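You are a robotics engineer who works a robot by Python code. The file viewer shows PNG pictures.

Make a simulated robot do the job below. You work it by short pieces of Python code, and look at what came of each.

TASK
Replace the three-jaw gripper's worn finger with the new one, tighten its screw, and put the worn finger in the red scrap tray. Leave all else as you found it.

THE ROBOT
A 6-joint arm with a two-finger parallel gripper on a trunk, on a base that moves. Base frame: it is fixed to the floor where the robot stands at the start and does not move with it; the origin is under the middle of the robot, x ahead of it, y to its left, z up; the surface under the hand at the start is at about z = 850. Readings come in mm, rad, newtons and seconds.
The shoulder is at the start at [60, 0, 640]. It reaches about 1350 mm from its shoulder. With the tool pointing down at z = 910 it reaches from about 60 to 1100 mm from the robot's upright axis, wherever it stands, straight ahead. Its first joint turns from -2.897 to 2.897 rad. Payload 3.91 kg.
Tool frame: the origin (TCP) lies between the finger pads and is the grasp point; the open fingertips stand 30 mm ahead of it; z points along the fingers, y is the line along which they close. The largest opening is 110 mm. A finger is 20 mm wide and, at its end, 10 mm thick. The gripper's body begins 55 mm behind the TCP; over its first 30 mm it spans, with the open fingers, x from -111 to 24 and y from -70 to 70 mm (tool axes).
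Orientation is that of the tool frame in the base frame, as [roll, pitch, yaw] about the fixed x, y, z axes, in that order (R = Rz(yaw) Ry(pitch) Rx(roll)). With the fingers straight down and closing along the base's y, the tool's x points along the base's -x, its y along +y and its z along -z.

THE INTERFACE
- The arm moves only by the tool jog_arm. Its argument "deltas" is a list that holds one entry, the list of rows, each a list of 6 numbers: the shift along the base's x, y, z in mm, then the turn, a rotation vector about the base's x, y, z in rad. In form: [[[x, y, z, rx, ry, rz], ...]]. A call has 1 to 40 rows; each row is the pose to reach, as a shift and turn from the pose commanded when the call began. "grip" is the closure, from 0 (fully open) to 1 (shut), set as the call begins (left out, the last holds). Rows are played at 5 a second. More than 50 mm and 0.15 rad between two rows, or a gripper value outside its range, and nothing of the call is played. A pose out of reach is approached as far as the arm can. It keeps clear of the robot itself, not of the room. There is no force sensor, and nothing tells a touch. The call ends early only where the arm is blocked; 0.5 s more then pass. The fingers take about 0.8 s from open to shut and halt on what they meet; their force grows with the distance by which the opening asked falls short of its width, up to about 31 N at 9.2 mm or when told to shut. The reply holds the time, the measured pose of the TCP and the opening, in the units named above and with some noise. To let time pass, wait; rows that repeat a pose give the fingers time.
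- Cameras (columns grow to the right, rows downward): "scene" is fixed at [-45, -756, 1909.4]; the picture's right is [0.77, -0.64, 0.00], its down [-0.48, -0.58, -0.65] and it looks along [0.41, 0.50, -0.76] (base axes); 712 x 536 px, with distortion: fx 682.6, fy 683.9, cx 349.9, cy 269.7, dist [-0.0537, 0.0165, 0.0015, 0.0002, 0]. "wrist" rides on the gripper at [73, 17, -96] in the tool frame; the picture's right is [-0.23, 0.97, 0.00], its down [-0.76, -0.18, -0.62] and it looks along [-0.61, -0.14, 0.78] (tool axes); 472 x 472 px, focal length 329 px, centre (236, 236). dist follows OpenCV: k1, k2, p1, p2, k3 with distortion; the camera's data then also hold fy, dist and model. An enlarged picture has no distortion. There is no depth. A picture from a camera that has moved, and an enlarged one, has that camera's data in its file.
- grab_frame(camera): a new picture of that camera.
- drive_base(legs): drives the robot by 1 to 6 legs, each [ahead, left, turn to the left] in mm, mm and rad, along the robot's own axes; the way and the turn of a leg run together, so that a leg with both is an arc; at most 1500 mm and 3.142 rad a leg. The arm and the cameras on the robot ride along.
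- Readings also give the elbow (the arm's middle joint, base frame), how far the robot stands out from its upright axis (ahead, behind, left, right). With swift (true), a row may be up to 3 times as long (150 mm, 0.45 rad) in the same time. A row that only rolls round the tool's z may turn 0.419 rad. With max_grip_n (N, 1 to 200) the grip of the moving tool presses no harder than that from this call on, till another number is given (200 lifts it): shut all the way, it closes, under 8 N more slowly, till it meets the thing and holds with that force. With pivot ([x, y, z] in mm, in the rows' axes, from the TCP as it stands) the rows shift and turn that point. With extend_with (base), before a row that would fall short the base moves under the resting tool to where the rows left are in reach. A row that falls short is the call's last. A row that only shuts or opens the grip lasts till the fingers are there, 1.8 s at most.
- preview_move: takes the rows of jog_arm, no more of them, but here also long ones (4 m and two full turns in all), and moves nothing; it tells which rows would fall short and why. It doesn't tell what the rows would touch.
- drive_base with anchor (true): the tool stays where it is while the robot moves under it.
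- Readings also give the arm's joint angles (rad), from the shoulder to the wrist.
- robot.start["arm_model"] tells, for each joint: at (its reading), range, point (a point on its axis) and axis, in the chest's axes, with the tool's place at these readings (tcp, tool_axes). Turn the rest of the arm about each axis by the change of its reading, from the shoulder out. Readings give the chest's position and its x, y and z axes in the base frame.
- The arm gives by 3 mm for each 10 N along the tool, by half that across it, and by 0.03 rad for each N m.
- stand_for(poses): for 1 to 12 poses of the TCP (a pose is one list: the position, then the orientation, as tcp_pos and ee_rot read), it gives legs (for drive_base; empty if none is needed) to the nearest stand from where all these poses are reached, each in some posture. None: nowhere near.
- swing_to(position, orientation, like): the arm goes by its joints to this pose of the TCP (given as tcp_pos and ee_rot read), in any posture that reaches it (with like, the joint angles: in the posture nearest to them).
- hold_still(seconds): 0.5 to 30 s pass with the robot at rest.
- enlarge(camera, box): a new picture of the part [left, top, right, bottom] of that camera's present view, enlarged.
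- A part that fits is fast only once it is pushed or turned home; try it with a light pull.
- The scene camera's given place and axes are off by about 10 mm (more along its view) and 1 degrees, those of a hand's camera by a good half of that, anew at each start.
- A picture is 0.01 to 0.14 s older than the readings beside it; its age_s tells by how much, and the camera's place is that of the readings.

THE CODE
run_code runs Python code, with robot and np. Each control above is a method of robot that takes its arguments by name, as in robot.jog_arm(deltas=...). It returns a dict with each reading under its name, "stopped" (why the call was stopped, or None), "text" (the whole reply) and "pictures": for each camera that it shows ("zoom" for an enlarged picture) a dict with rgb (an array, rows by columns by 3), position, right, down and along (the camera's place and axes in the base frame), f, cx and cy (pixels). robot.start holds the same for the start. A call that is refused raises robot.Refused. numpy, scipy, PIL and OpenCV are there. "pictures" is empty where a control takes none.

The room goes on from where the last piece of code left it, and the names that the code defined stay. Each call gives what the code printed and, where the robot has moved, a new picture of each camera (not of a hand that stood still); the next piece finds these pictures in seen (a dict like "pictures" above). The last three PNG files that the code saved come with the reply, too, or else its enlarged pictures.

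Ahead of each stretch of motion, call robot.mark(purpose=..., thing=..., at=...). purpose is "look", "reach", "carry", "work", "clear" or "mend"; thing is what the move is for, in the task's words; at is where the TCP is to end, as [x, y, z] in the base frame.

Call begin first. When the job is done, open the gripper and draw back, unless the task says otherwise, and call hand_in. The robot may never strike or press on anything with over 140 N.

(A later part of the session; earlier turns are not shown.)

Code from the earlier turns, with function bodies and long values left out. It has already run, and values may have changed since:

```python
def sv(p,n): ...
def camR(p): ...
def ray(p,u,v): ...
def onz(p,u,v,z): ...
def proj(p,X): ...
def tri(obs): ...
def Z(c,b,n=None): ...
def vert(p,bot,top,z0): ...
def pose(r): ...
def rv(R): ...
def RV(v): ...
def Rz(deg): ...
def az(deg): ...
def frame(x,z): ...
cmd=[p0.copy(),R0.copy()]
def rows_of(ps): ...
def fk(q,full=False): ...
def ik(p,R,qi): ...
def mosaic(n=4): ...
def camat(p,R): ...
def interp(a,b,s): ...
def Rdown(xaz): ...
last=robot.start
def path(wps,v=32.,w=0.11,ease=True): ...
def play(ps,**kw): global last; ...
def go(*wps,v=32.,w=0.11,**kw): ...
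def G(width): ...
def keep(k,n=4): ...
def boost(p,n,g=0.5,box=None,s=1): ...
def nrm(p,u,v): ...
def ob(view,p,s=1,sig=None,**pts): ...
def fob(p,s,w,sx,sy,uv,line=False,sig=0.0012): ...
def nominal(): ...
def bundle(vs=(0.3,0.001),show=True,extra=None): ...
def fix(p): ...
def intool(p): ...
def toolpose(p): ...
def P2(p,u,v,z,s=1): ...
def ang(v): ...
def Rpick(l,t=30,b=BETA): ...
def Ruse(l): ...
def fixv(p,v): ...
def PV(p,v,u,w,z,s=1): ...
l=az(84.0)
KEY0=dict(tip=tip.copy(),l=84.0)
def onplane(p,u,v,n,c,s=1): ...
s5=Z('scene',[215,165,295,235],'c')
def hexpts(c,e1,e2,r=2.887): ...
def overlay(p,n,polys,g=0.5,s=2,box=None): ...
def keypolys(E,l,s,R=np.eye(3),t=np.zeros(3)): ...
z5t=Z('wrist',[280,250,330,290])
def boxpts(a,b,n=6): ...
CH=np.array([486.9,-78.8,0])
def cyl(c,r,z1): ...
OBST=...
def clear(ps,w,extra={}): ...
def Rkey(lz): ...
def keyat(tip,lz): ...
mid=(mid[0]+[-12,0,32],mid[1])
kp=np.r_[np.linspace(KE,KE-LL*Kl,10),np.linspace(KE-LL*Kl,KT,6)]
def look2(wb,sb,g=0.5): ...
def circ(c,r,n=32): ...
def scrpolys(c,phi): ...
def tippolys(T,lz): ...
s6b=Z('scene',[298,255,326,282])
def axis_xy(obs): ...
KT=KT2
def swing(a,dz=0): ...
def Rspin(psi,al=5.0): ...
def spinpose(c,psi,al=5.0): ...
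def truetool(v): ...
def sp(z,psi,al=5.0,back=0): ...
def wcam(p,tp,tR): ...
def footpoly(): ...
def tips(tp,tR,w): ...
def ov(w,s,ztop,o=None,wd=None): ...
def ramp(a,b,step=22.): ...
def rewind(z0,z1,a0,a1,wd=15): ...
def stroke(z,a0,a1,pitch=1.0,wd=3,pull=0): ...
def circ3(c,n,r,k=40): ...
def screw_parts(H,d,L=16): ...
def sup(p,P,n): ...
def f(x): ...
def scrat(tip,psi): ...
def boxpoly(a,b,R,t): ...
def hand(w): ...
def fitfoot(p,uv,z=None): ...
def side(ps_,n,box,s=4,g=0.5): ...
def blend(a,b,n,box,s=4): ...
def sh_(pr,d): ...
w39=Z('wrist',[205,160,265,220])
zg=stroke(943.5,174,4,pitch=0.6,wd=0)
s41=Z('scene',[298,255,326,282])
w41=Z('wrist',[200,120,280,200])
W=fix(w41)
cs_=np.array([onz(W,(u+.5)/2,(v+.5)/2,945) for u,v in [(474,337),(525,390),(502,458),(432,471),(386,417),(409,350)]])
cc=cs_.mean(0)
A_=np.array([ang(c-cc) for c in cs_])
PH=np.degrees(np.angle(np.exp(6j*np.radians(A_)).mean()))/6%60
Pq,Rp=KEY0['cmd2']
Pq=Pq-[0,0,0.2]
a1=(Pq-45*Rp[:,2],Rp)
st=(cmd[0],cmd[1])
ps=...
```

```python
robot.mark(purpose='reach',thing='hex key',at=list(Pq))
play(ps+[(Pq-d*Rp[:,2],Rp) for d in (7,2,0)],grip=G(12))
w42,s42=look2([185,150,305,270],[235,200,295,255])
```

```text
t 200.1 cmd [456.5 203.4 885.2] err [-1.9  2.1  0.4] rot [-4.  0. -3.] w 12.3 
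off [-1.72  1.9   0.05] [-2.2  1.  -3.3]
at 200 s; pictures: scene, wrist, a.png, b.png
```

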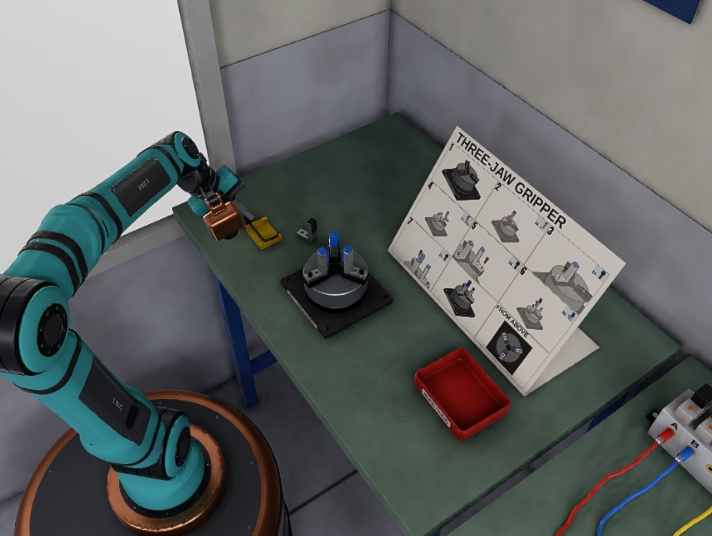

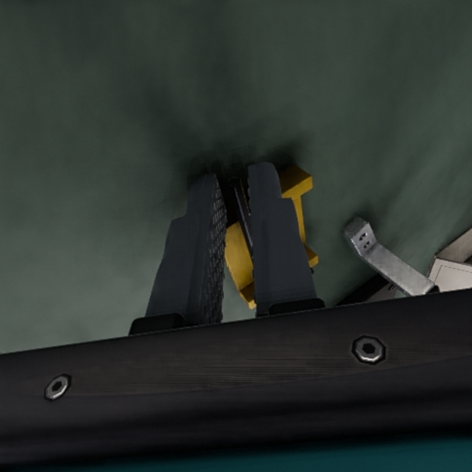

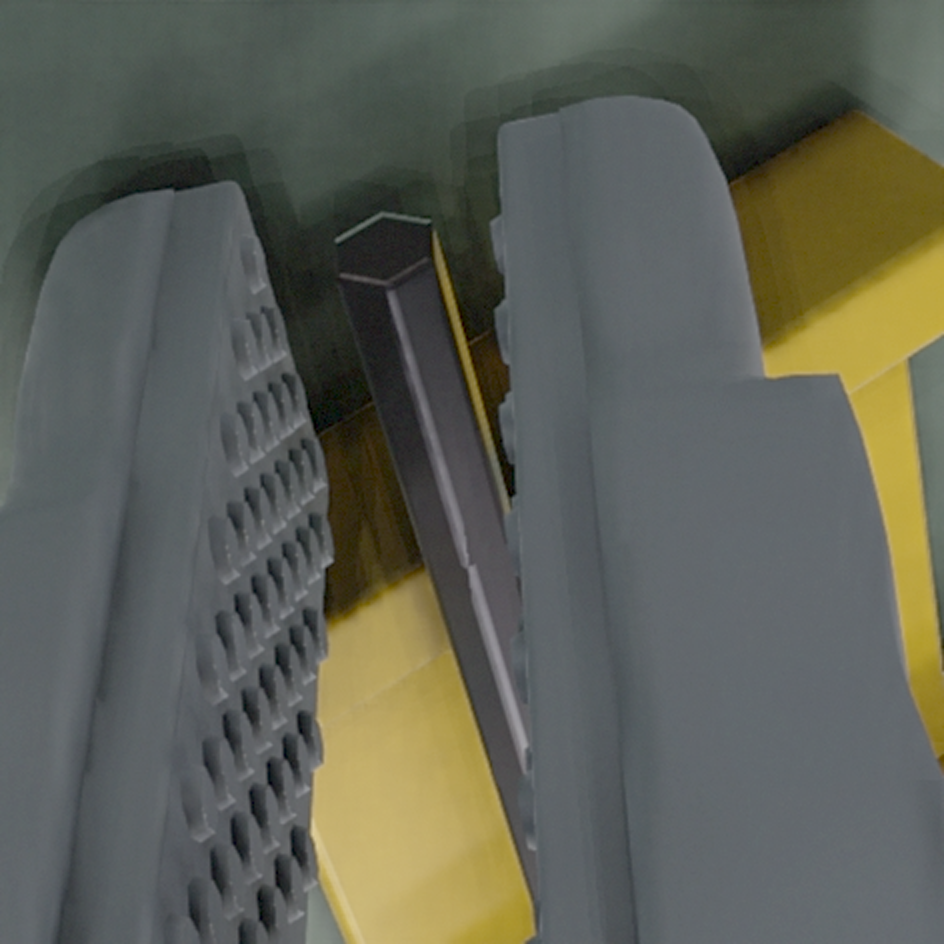

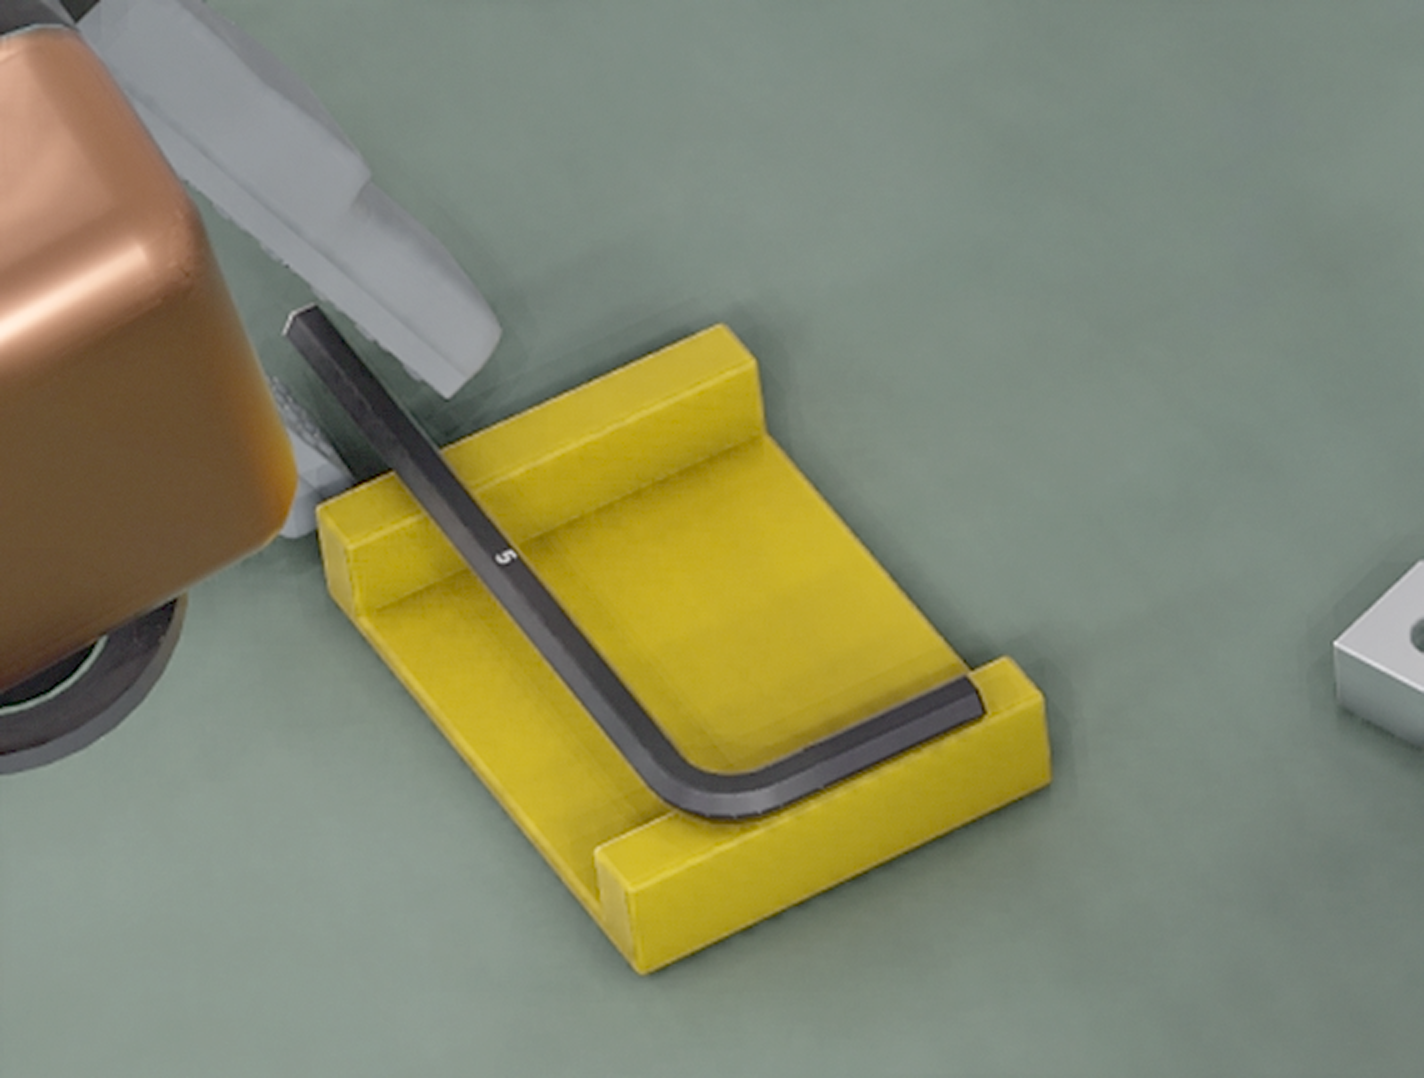

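```python
Pq=cmd[0]+1.0*Rp[:,1]-0.6*l;KEY0['cmd3']=(Pq.copy(),Rp.copy())
play([(Pq,Rp)]*3,grip=1.0)
robot.mark(purpose='carry',thing='hex key',at=[365,-120,985])
go((Pq+[0,0,15],Rp),(Pq+[-5,-5,60],Rp),v=22)
z43=Z('wrist',[215,160,335,280]);boost(z43,'b',0.5,s=2)
z43t=Z('wrist',[280,250,330,290]);blend(z5t,z43t,'a',[0,0,472,472],s=2)
s43=Z('scene',[215,165,295,235]);blend(s5,s43,'c',[0,0,712,539],s=2)
```

```text
t 200.8 cmd [457.3 202.8 885.7] err [-2.3  1.3 -1. ] rot [ 1. -1. -6.] w 3.8 
t 202.2 cmd [452.3 197.8 945.7] err [-1.4  1.2  0.5] rot [ 0.  1. -3.] w 3.8
at 202 s; pictures: scene, wrist, b.png, a.png, c.png
```

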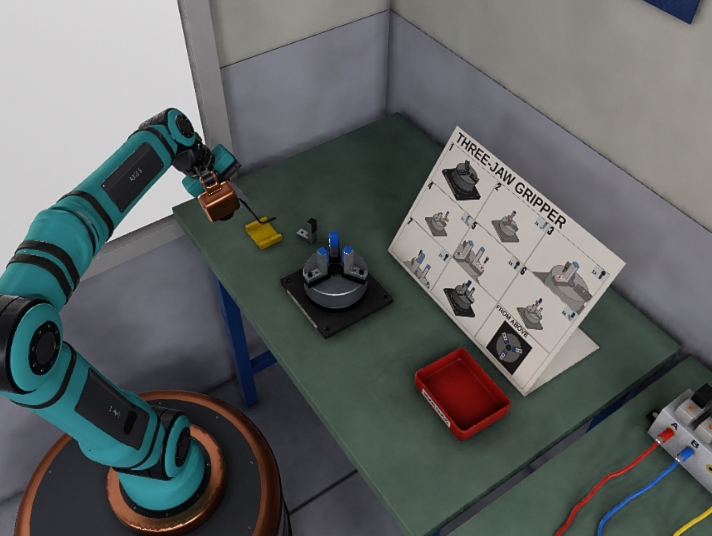

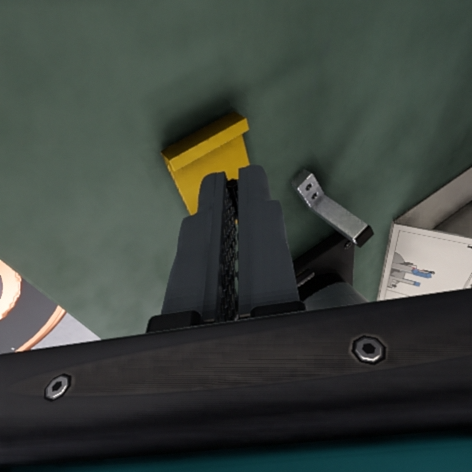

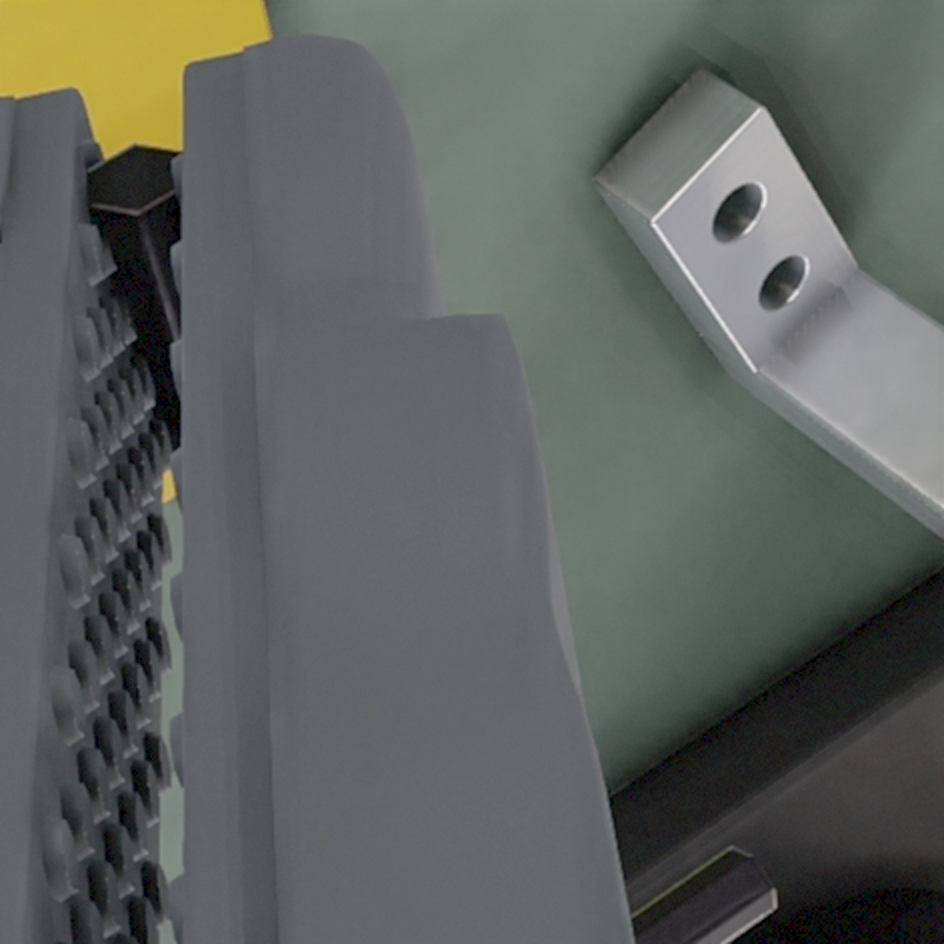

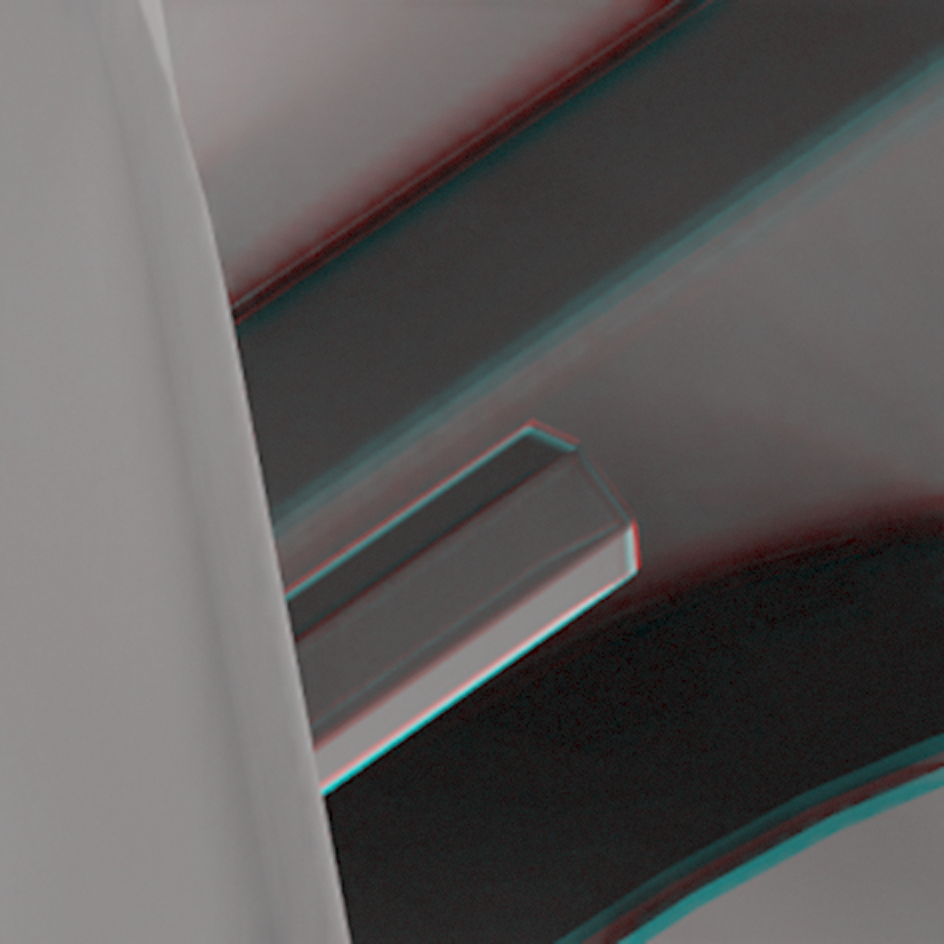

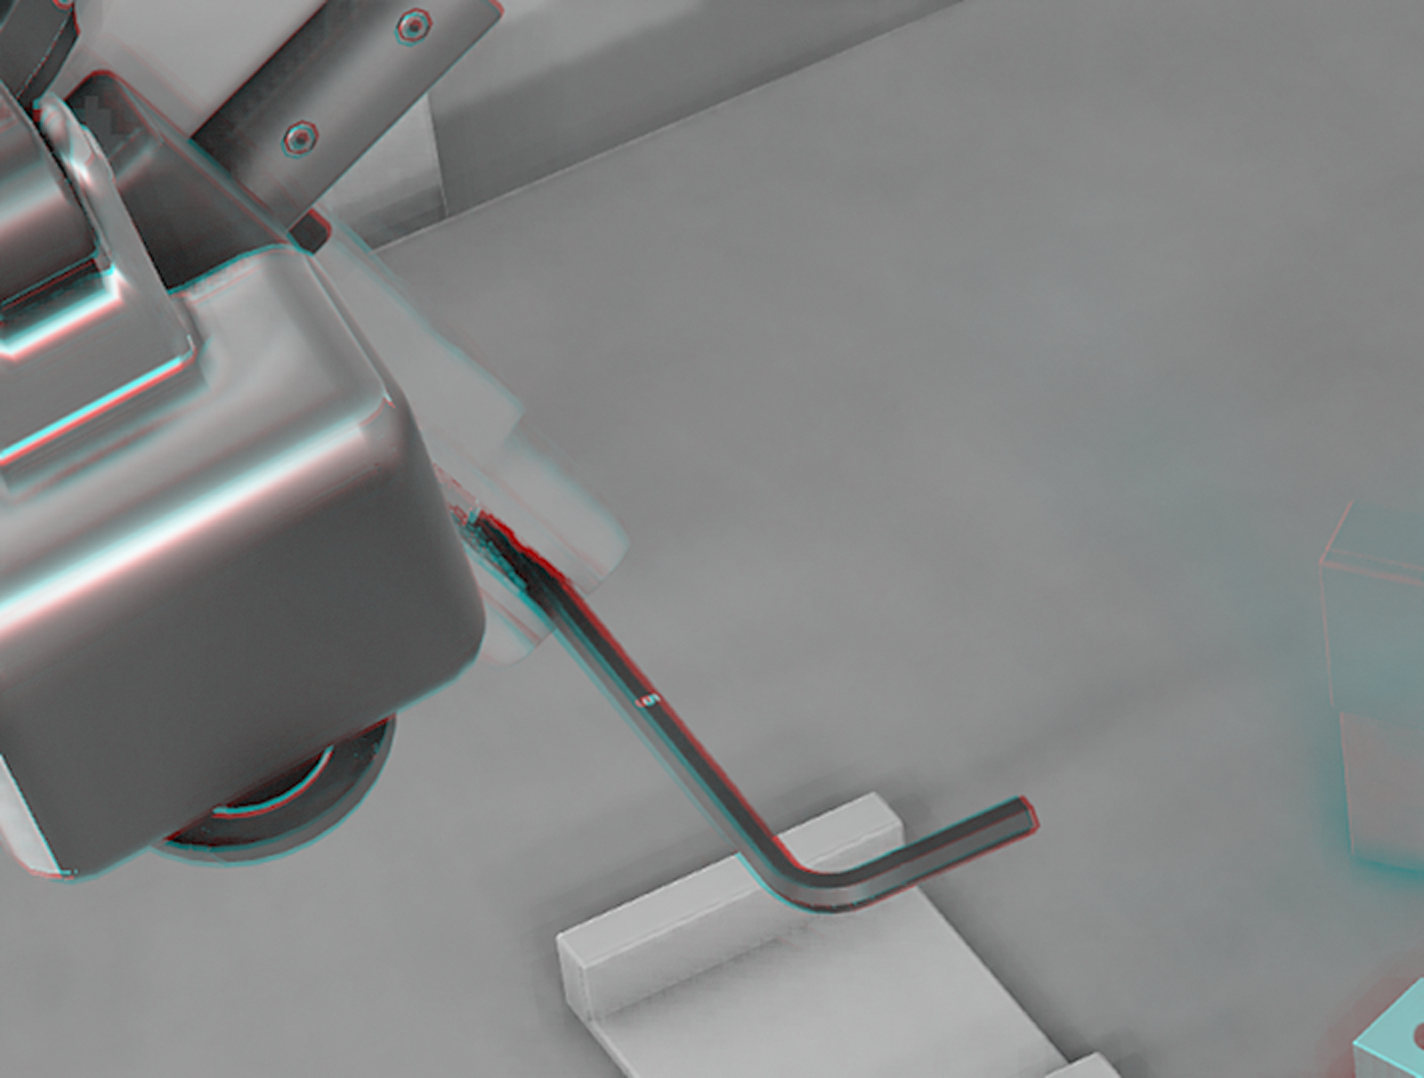

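```python
pre=swing(41,0);pre=(pre[0]+[-6,4,34],pre[1])
ps=path([(mid[0]+[0,0,3],mid[1]),pre,swing(41,16)],w=0.105)+[swing(41,10),swing(41,7.5)]
print(len(ps),clear(ps,5,dict(key=kp)))
play(ps)
w44,s44=look2([290,238,345,293],[298,255,326,282])
```

```text
31 {'body': (113.6, 'table', 0), 'copper': (95.1, 'p1', 30), 'cam': (137.6, 'table', 30), 'fing': (58.4, 'chuck', 30), 'key': (15.3, 'chuck', 30)}
t 209.6 cmd [ 362.8 -122.7  991.6] err [-3.   1.4  0.3] rot [ 2. -1. -3.] w 3.8 
off [-0.62  2.46  0.45] [ 3.4 -0.6 -1.6]
at 210 s; pictures: scene, wrist, a.png, b.png
```

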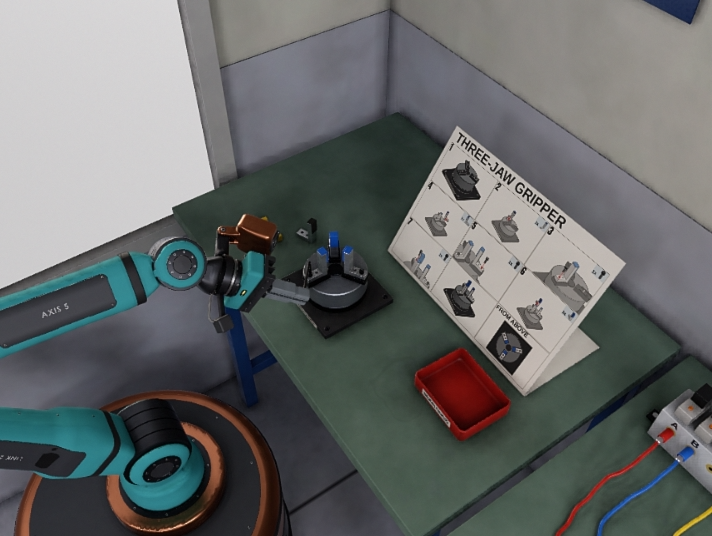

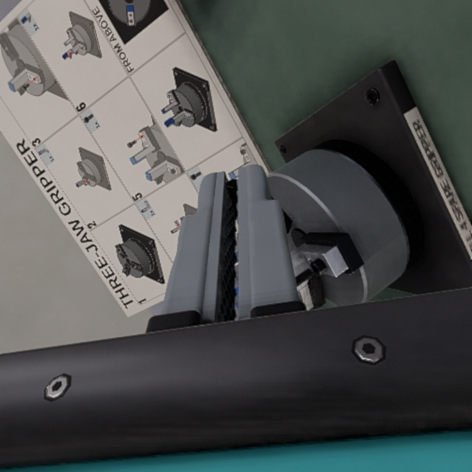

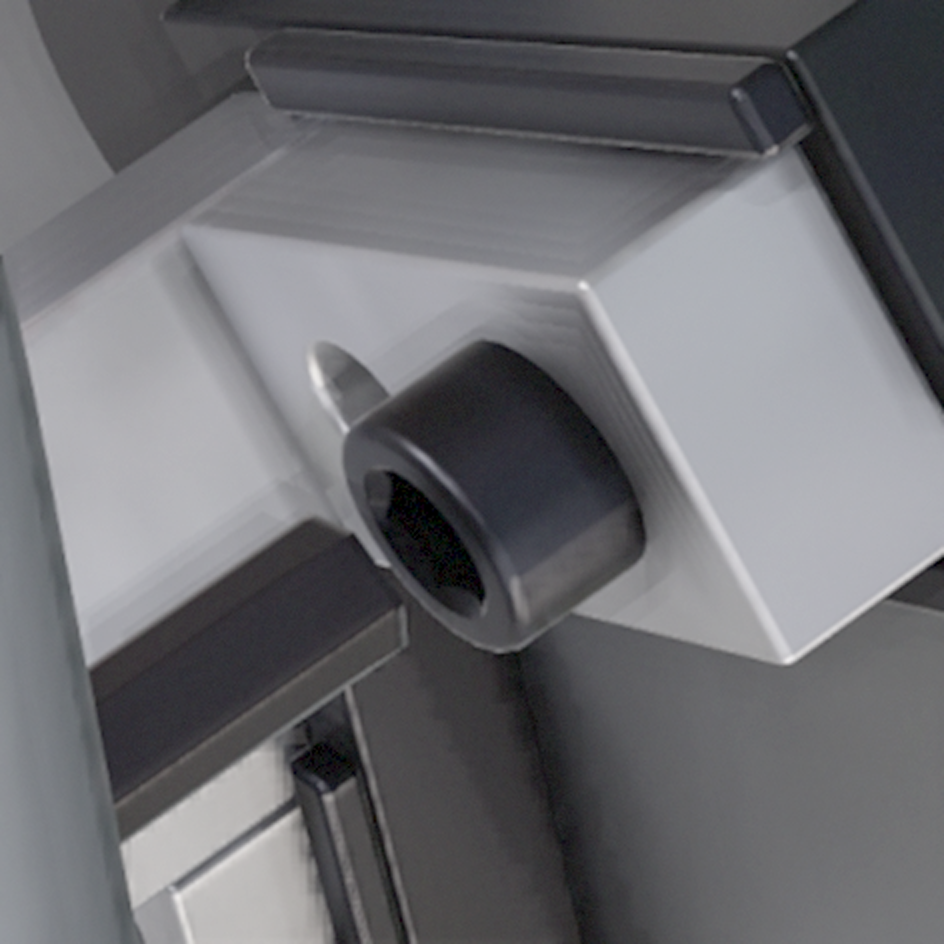

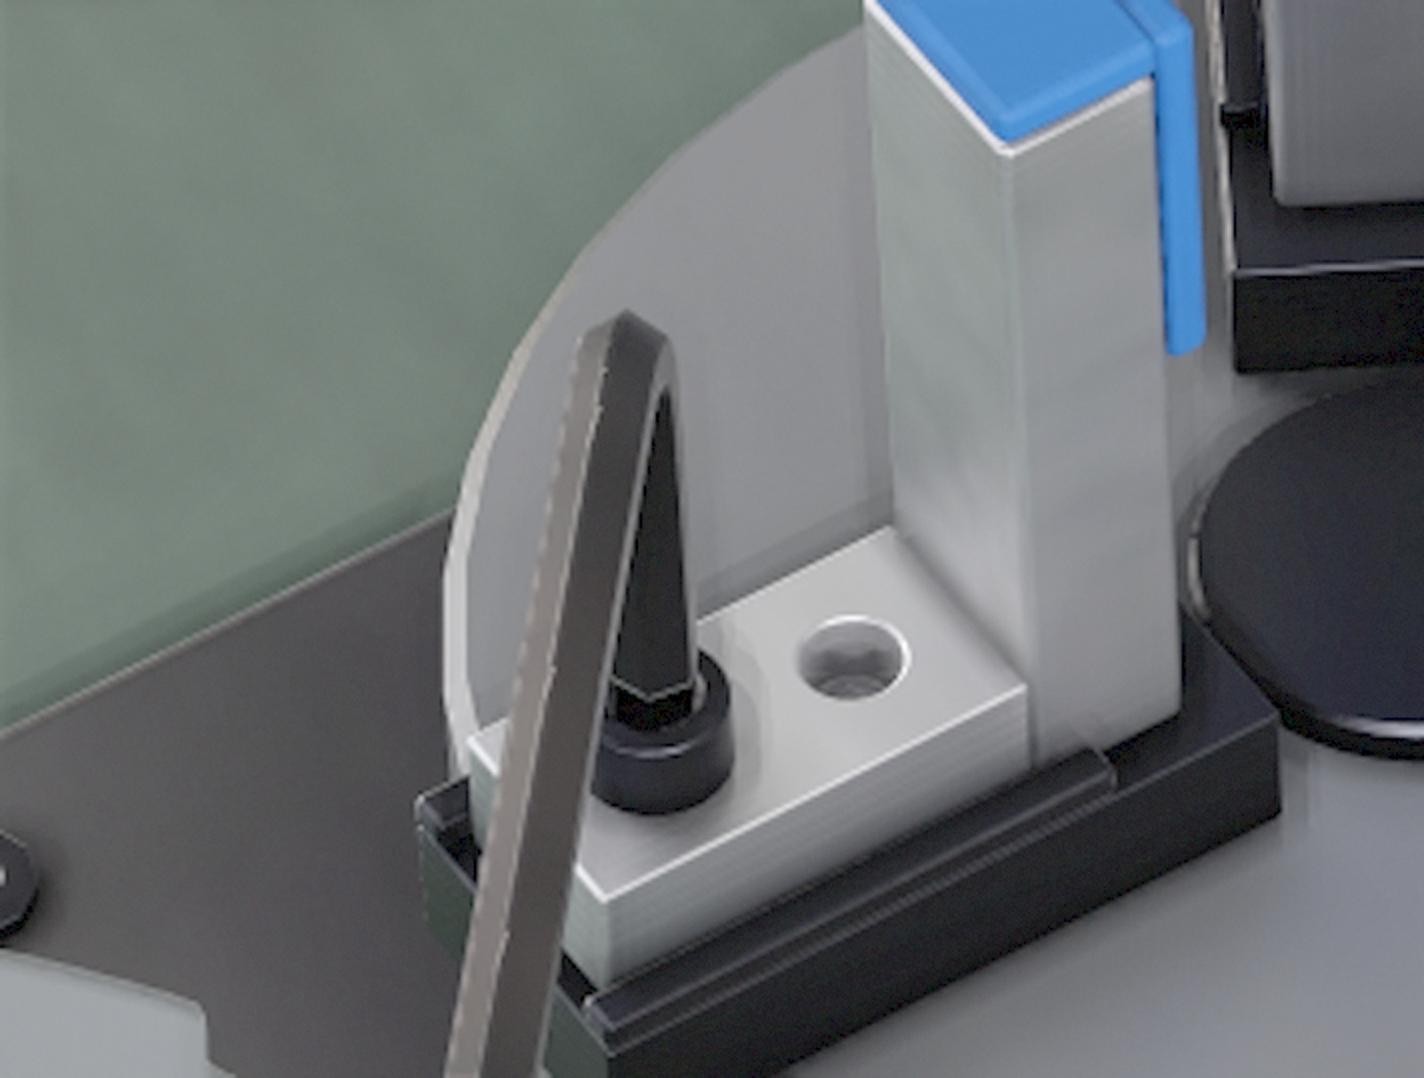

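```python
W,S=fix(w44),fix(s44)
sc=axis_xy([(W,(420,378),(590,599)),(S,(574,720),(733,720))]);ky=axis_xy([(W,(312,517),(408,646)),(S,(610,665),(699,665))])
t1=tri([(W,360/2,582/2),(S,654.5/2,666/2)]);t2=tri([(W,425/2,543/2),(S,652/2,697/2)]);print(ky-sc,t1,t2,t1[0]-t2[0])
d=np.r_[sc-ky,0];c0,Rk=cmd[0].copy(),cmd[1].copy()
robot.mark(purpose='work',thing="new finger's screw",at=list(c0+d-[0,0,7]))
play([(c0+d-[0,0,z],Rk) for z in (0.8,2.2,3.6,5,6.3,7)])
w45,s45=look2([290,238,345,293],[298,255,326,282])
```

```text
[ 0.256 -0.171] (array([436.993, -72.564, 948.594]), [0.44, 0.44]) (array([436.715, -72.453, 945.849]), [0.45, 0.45]) [ 0.278 -0.111  2.745]
t 211.1 cmd [ 362.6 -122.5  984.6] err [-2.8  1.1  1. ] rot [ 5.  0. -2.] w 3.8 
off [-0.57  1.78  1.41] [ 4.4 -0.2 -1.9]
at 211 s; pictures: scene, wrist, a.png, b.png
```

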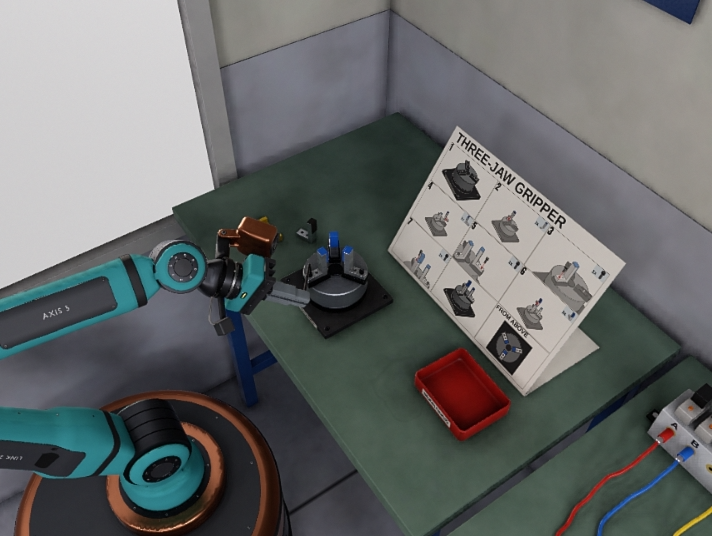

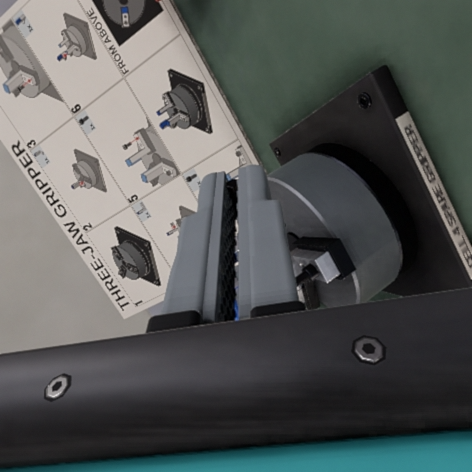

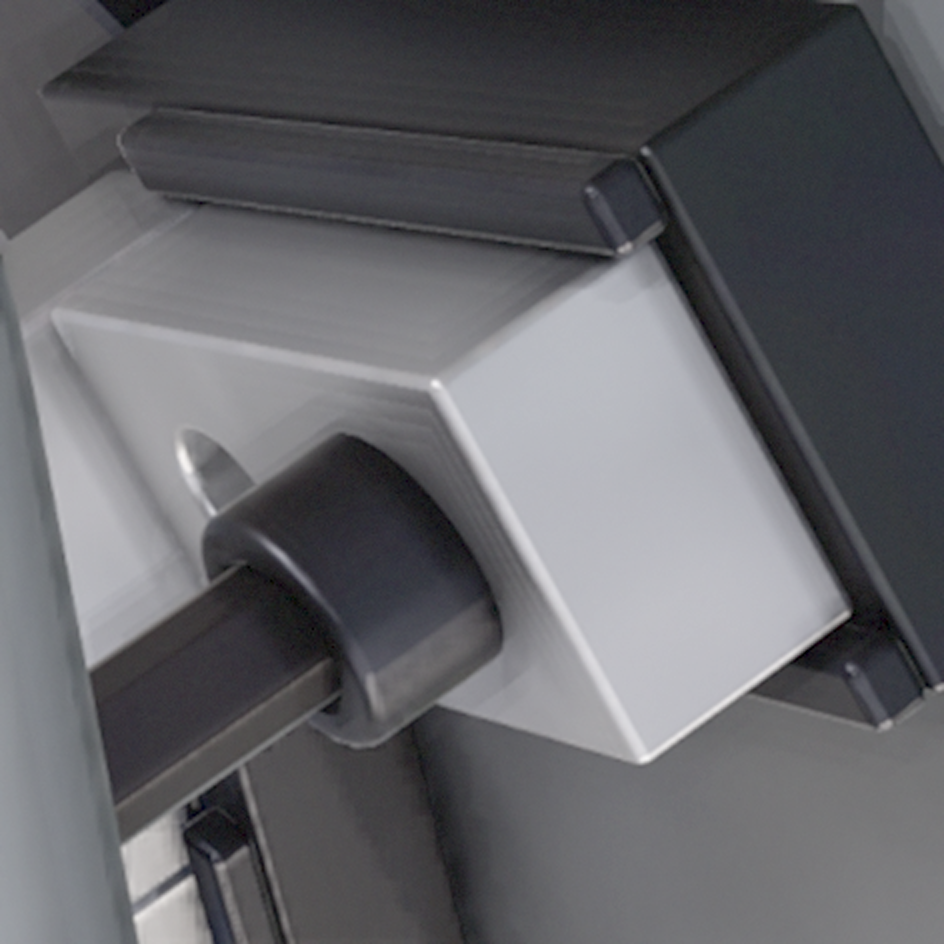

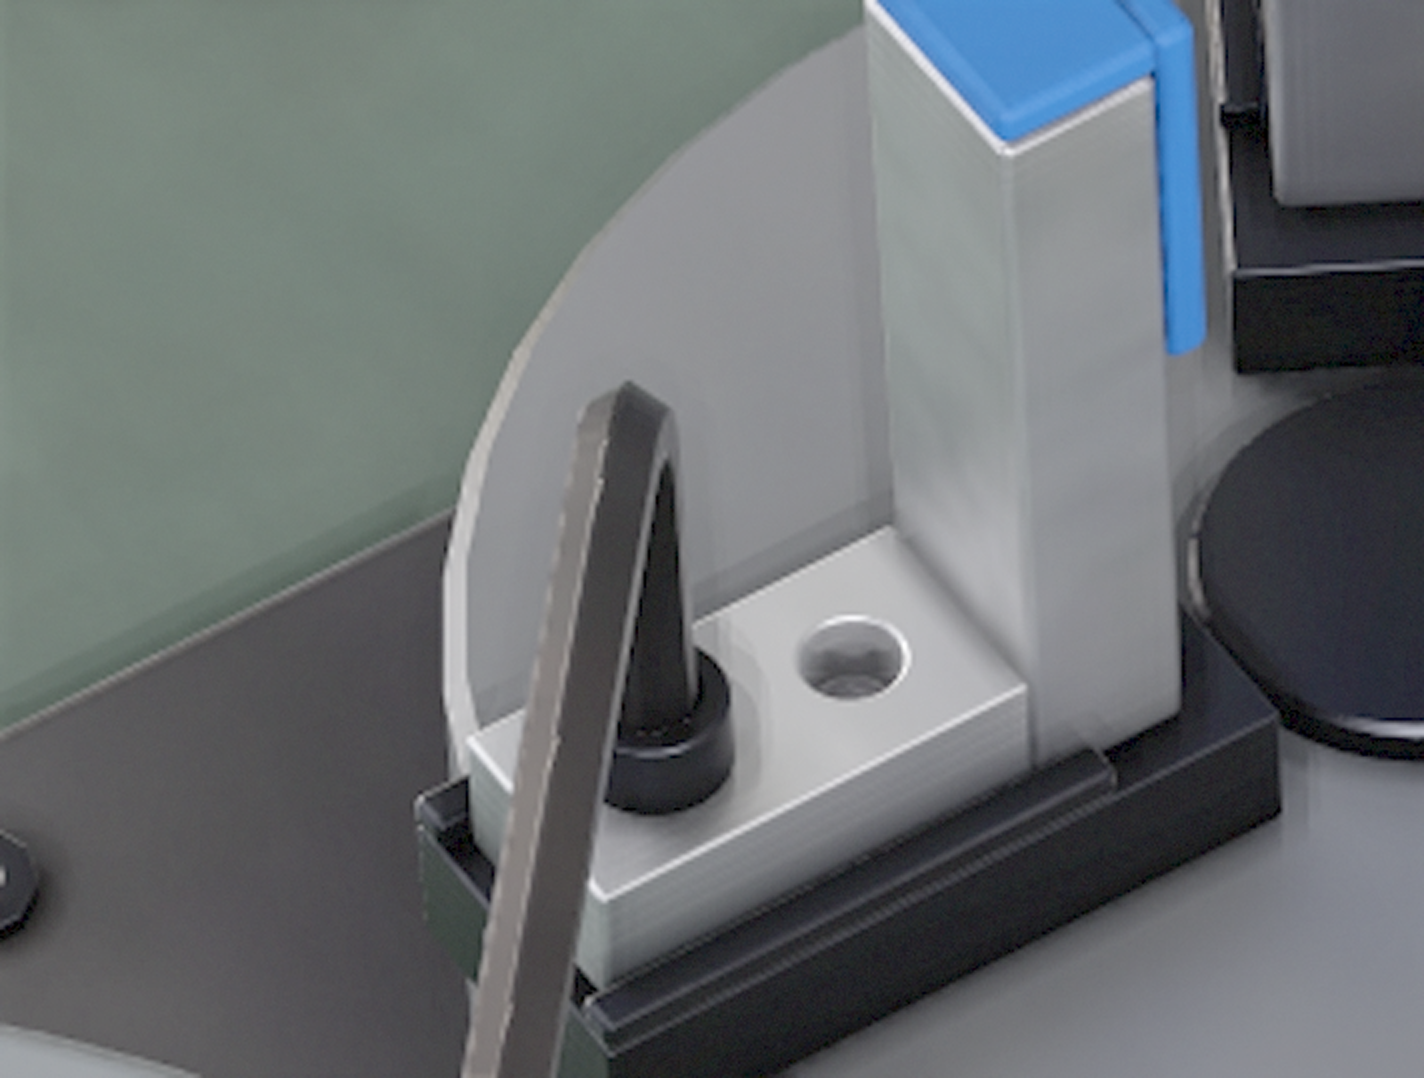

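```python
base=(cmd[0].copy(),cmd[1].copy());piv=cmd[0]+cmd[1]@KT;print(piv)
def keylook(a):
    w=Z('wrist',[215,160,335,290]);s=Z('scene',[285,245,335,310]);boost(w,'a',0.5,s=2)
    B=np.array([437.0,-72.6,941.4+33.2])
    overlay(fix(s),'b',[np.array([B,B+75*az(225+a)]),np.array([B,B+75*az(225)]),np.array([B,B-[0,0,33.2]])])
    p,R=pose(last);t=az(225+a+90);e=p-cmd[0]
    print('tangential lag',round(float(e@t),1),'radial',round(float(e@az(225+a)),1),'rot z',round(rv(R@cmd[1].T)[2]*1e3,1),'roll',round(rv(R@cmd[1].T)@az(225+a)*1e3,1));return w,s
wk0,sk0=keylook(0);boost(sk0,'c',0.5,s=2)
play([swing(a) for a in (-1.5,-3.5,-5,-6)])
wk1,sk1=keylook(-6)
```

```text
[439.109 -74.324 940.646]
tangential lag -2.7 radial 1.2 rot z -2.1 roll -3.8
t 212.3 cmd [ 357.9 -114.2  984.6] err [-1.9  0.6  0.6] rot [-1. -3.  0.] w 3.8 
tangential lag -1.7 radial 1.1 rot z 0.1 roll 2.6
at 212 s; pictures: scene, wrist, c.png, a.png, b.png
```

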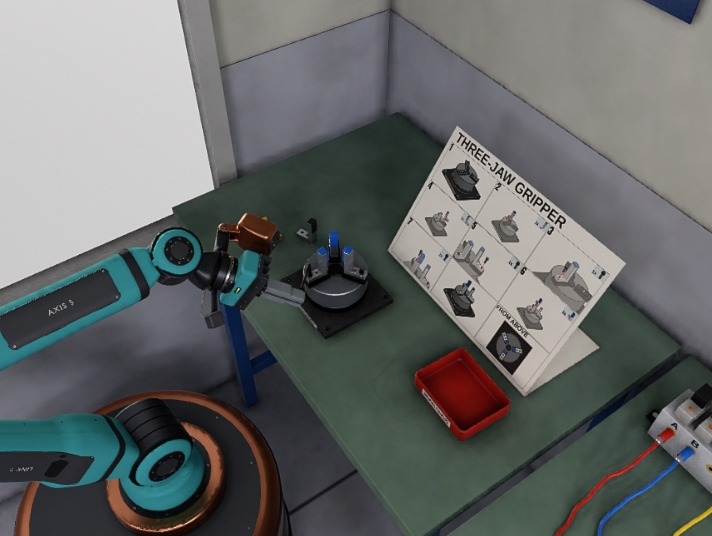

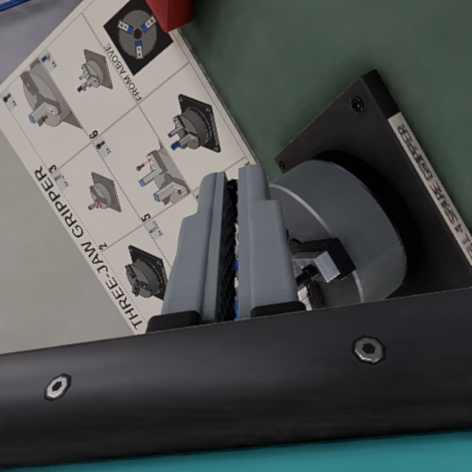

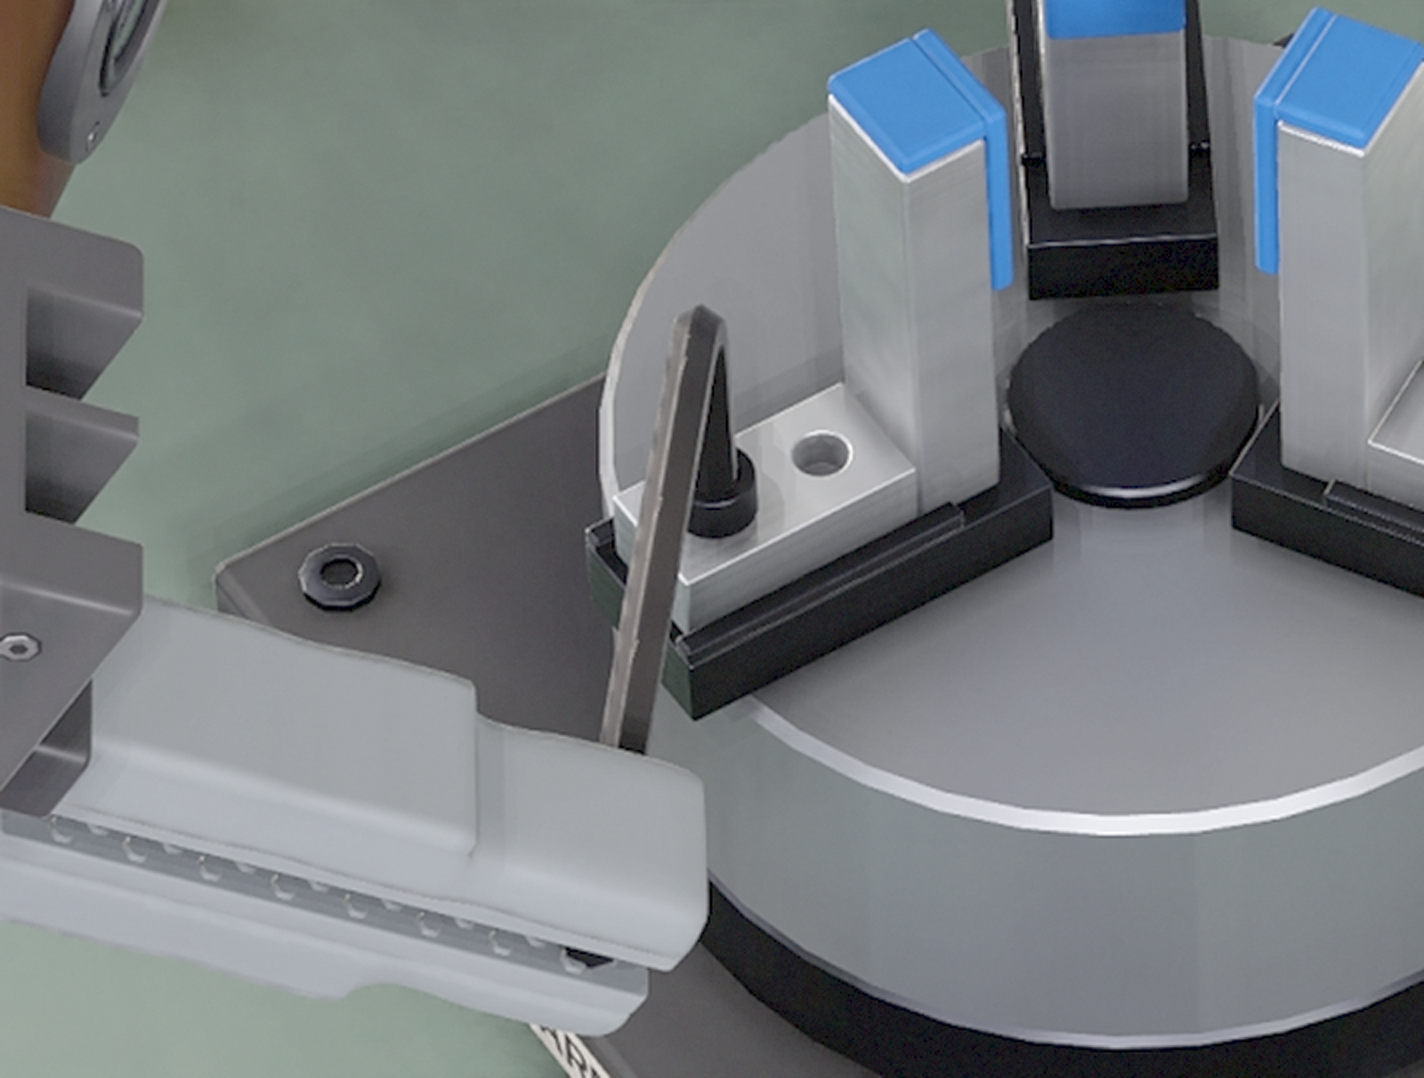

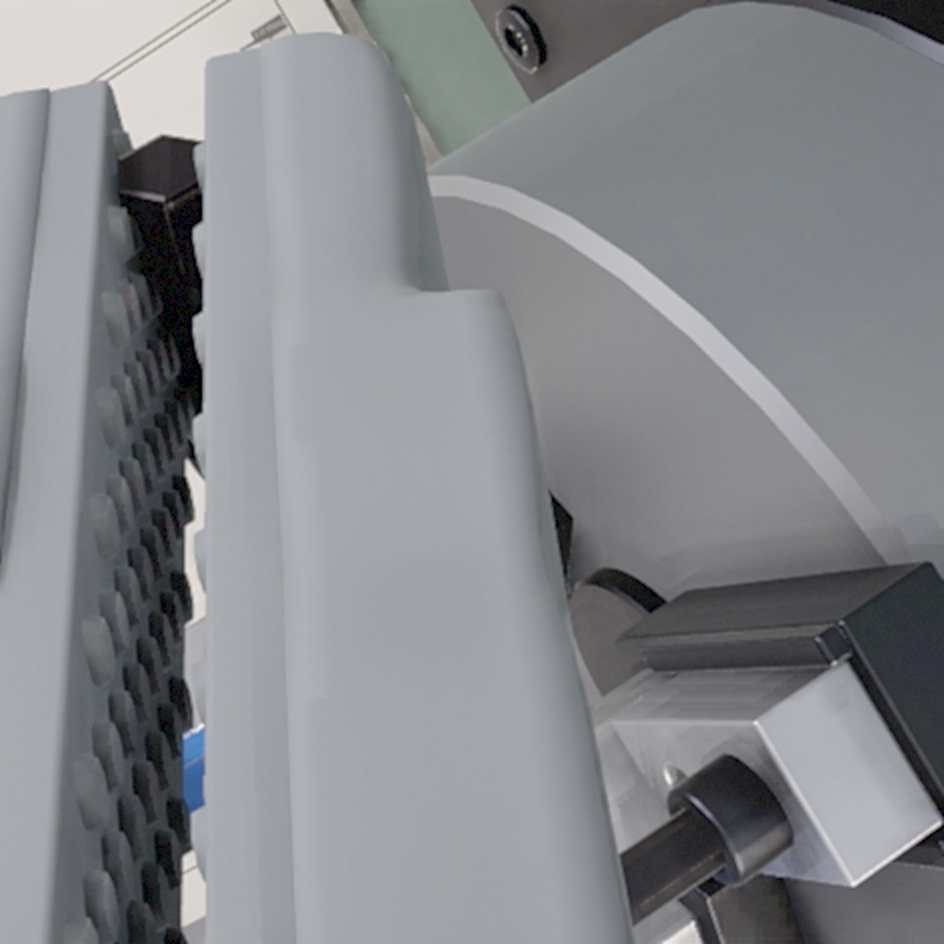

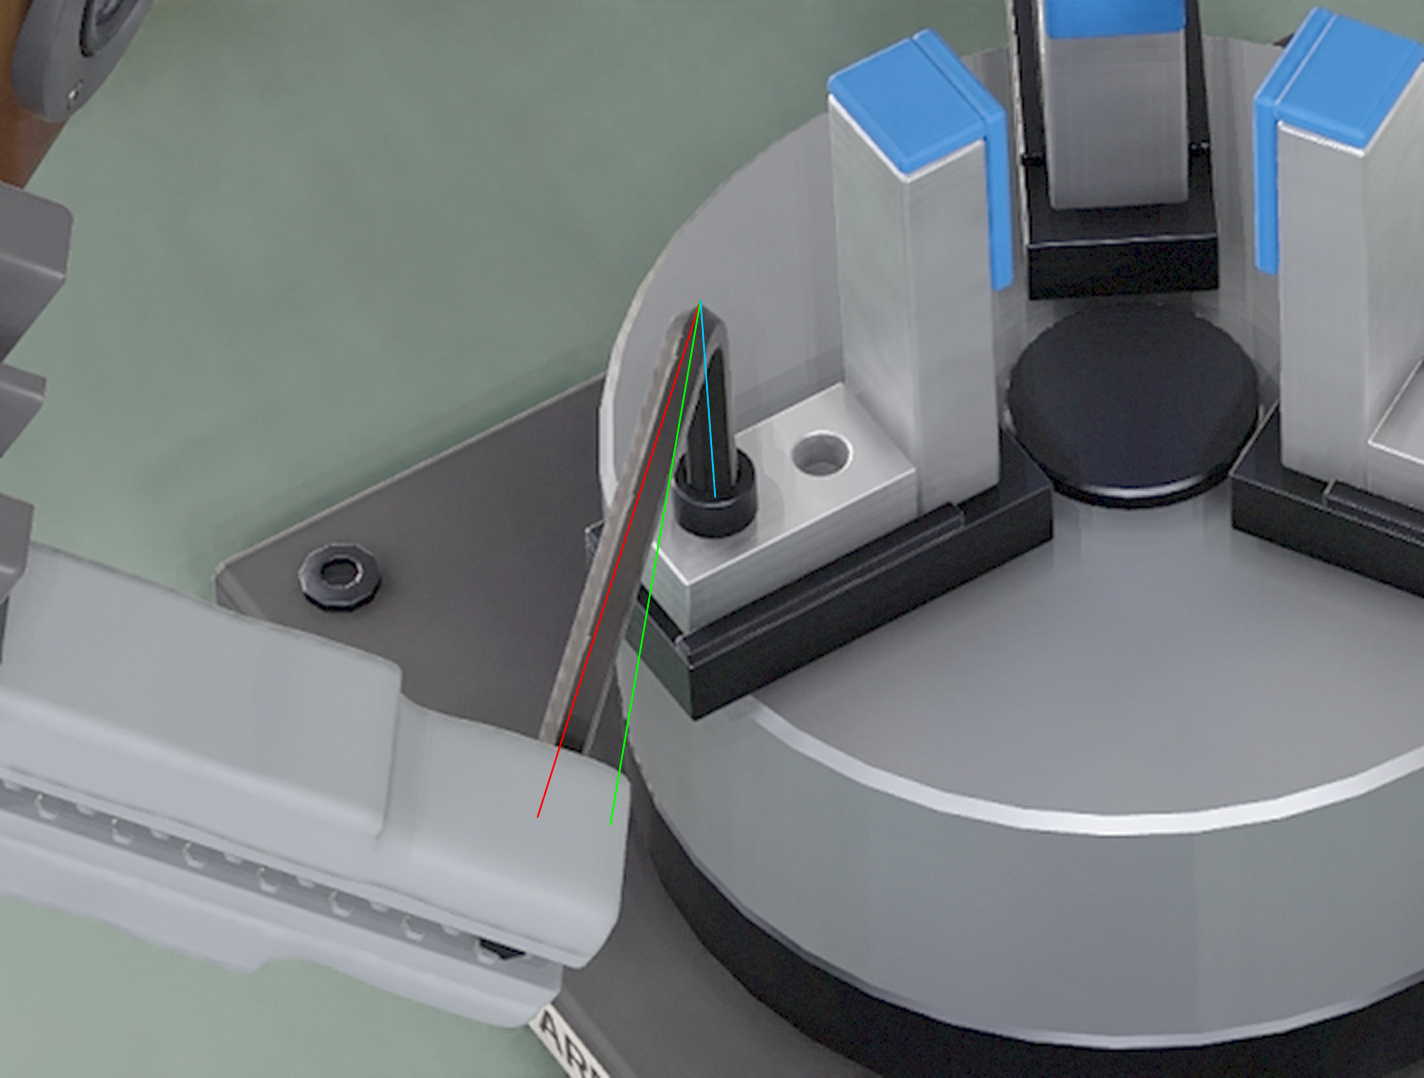

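```python
def lag(a):
    p,R=pose(last);return float((p-cmd[0])@az(225+a+90)),rv(R@cmd[1].T)[2]*1e3
aK=-6
for i in range(4):
    play([swing(aK-d) for d in (2,4.5,6)]);aK-=6;L=lag(aK);print(aK,np.round(L,1))
    if L[0]>-0.6 or L[1]>8: break
wk2,sk2=keylook(aK)
```

```text
t 213.5 cmd [ 354.2 -105.5  984.6] err [-2.6  0.4  1.6] rot [-0. -4.  3.] w 3.8 
-12 [-1.8  2.9]
t 214.6 cmd [351.4 -96.5 984.6] err [-1.9 -0.7  0.9] rot [-1. -1. -0.] w 3.8 
-18 [-0.2 -0.3]
tangential lag -0.2 radial 2.0 rot z -0.3 roll 1.8
at 215 s; pictures: scene, wrist, a.png, b.png
```

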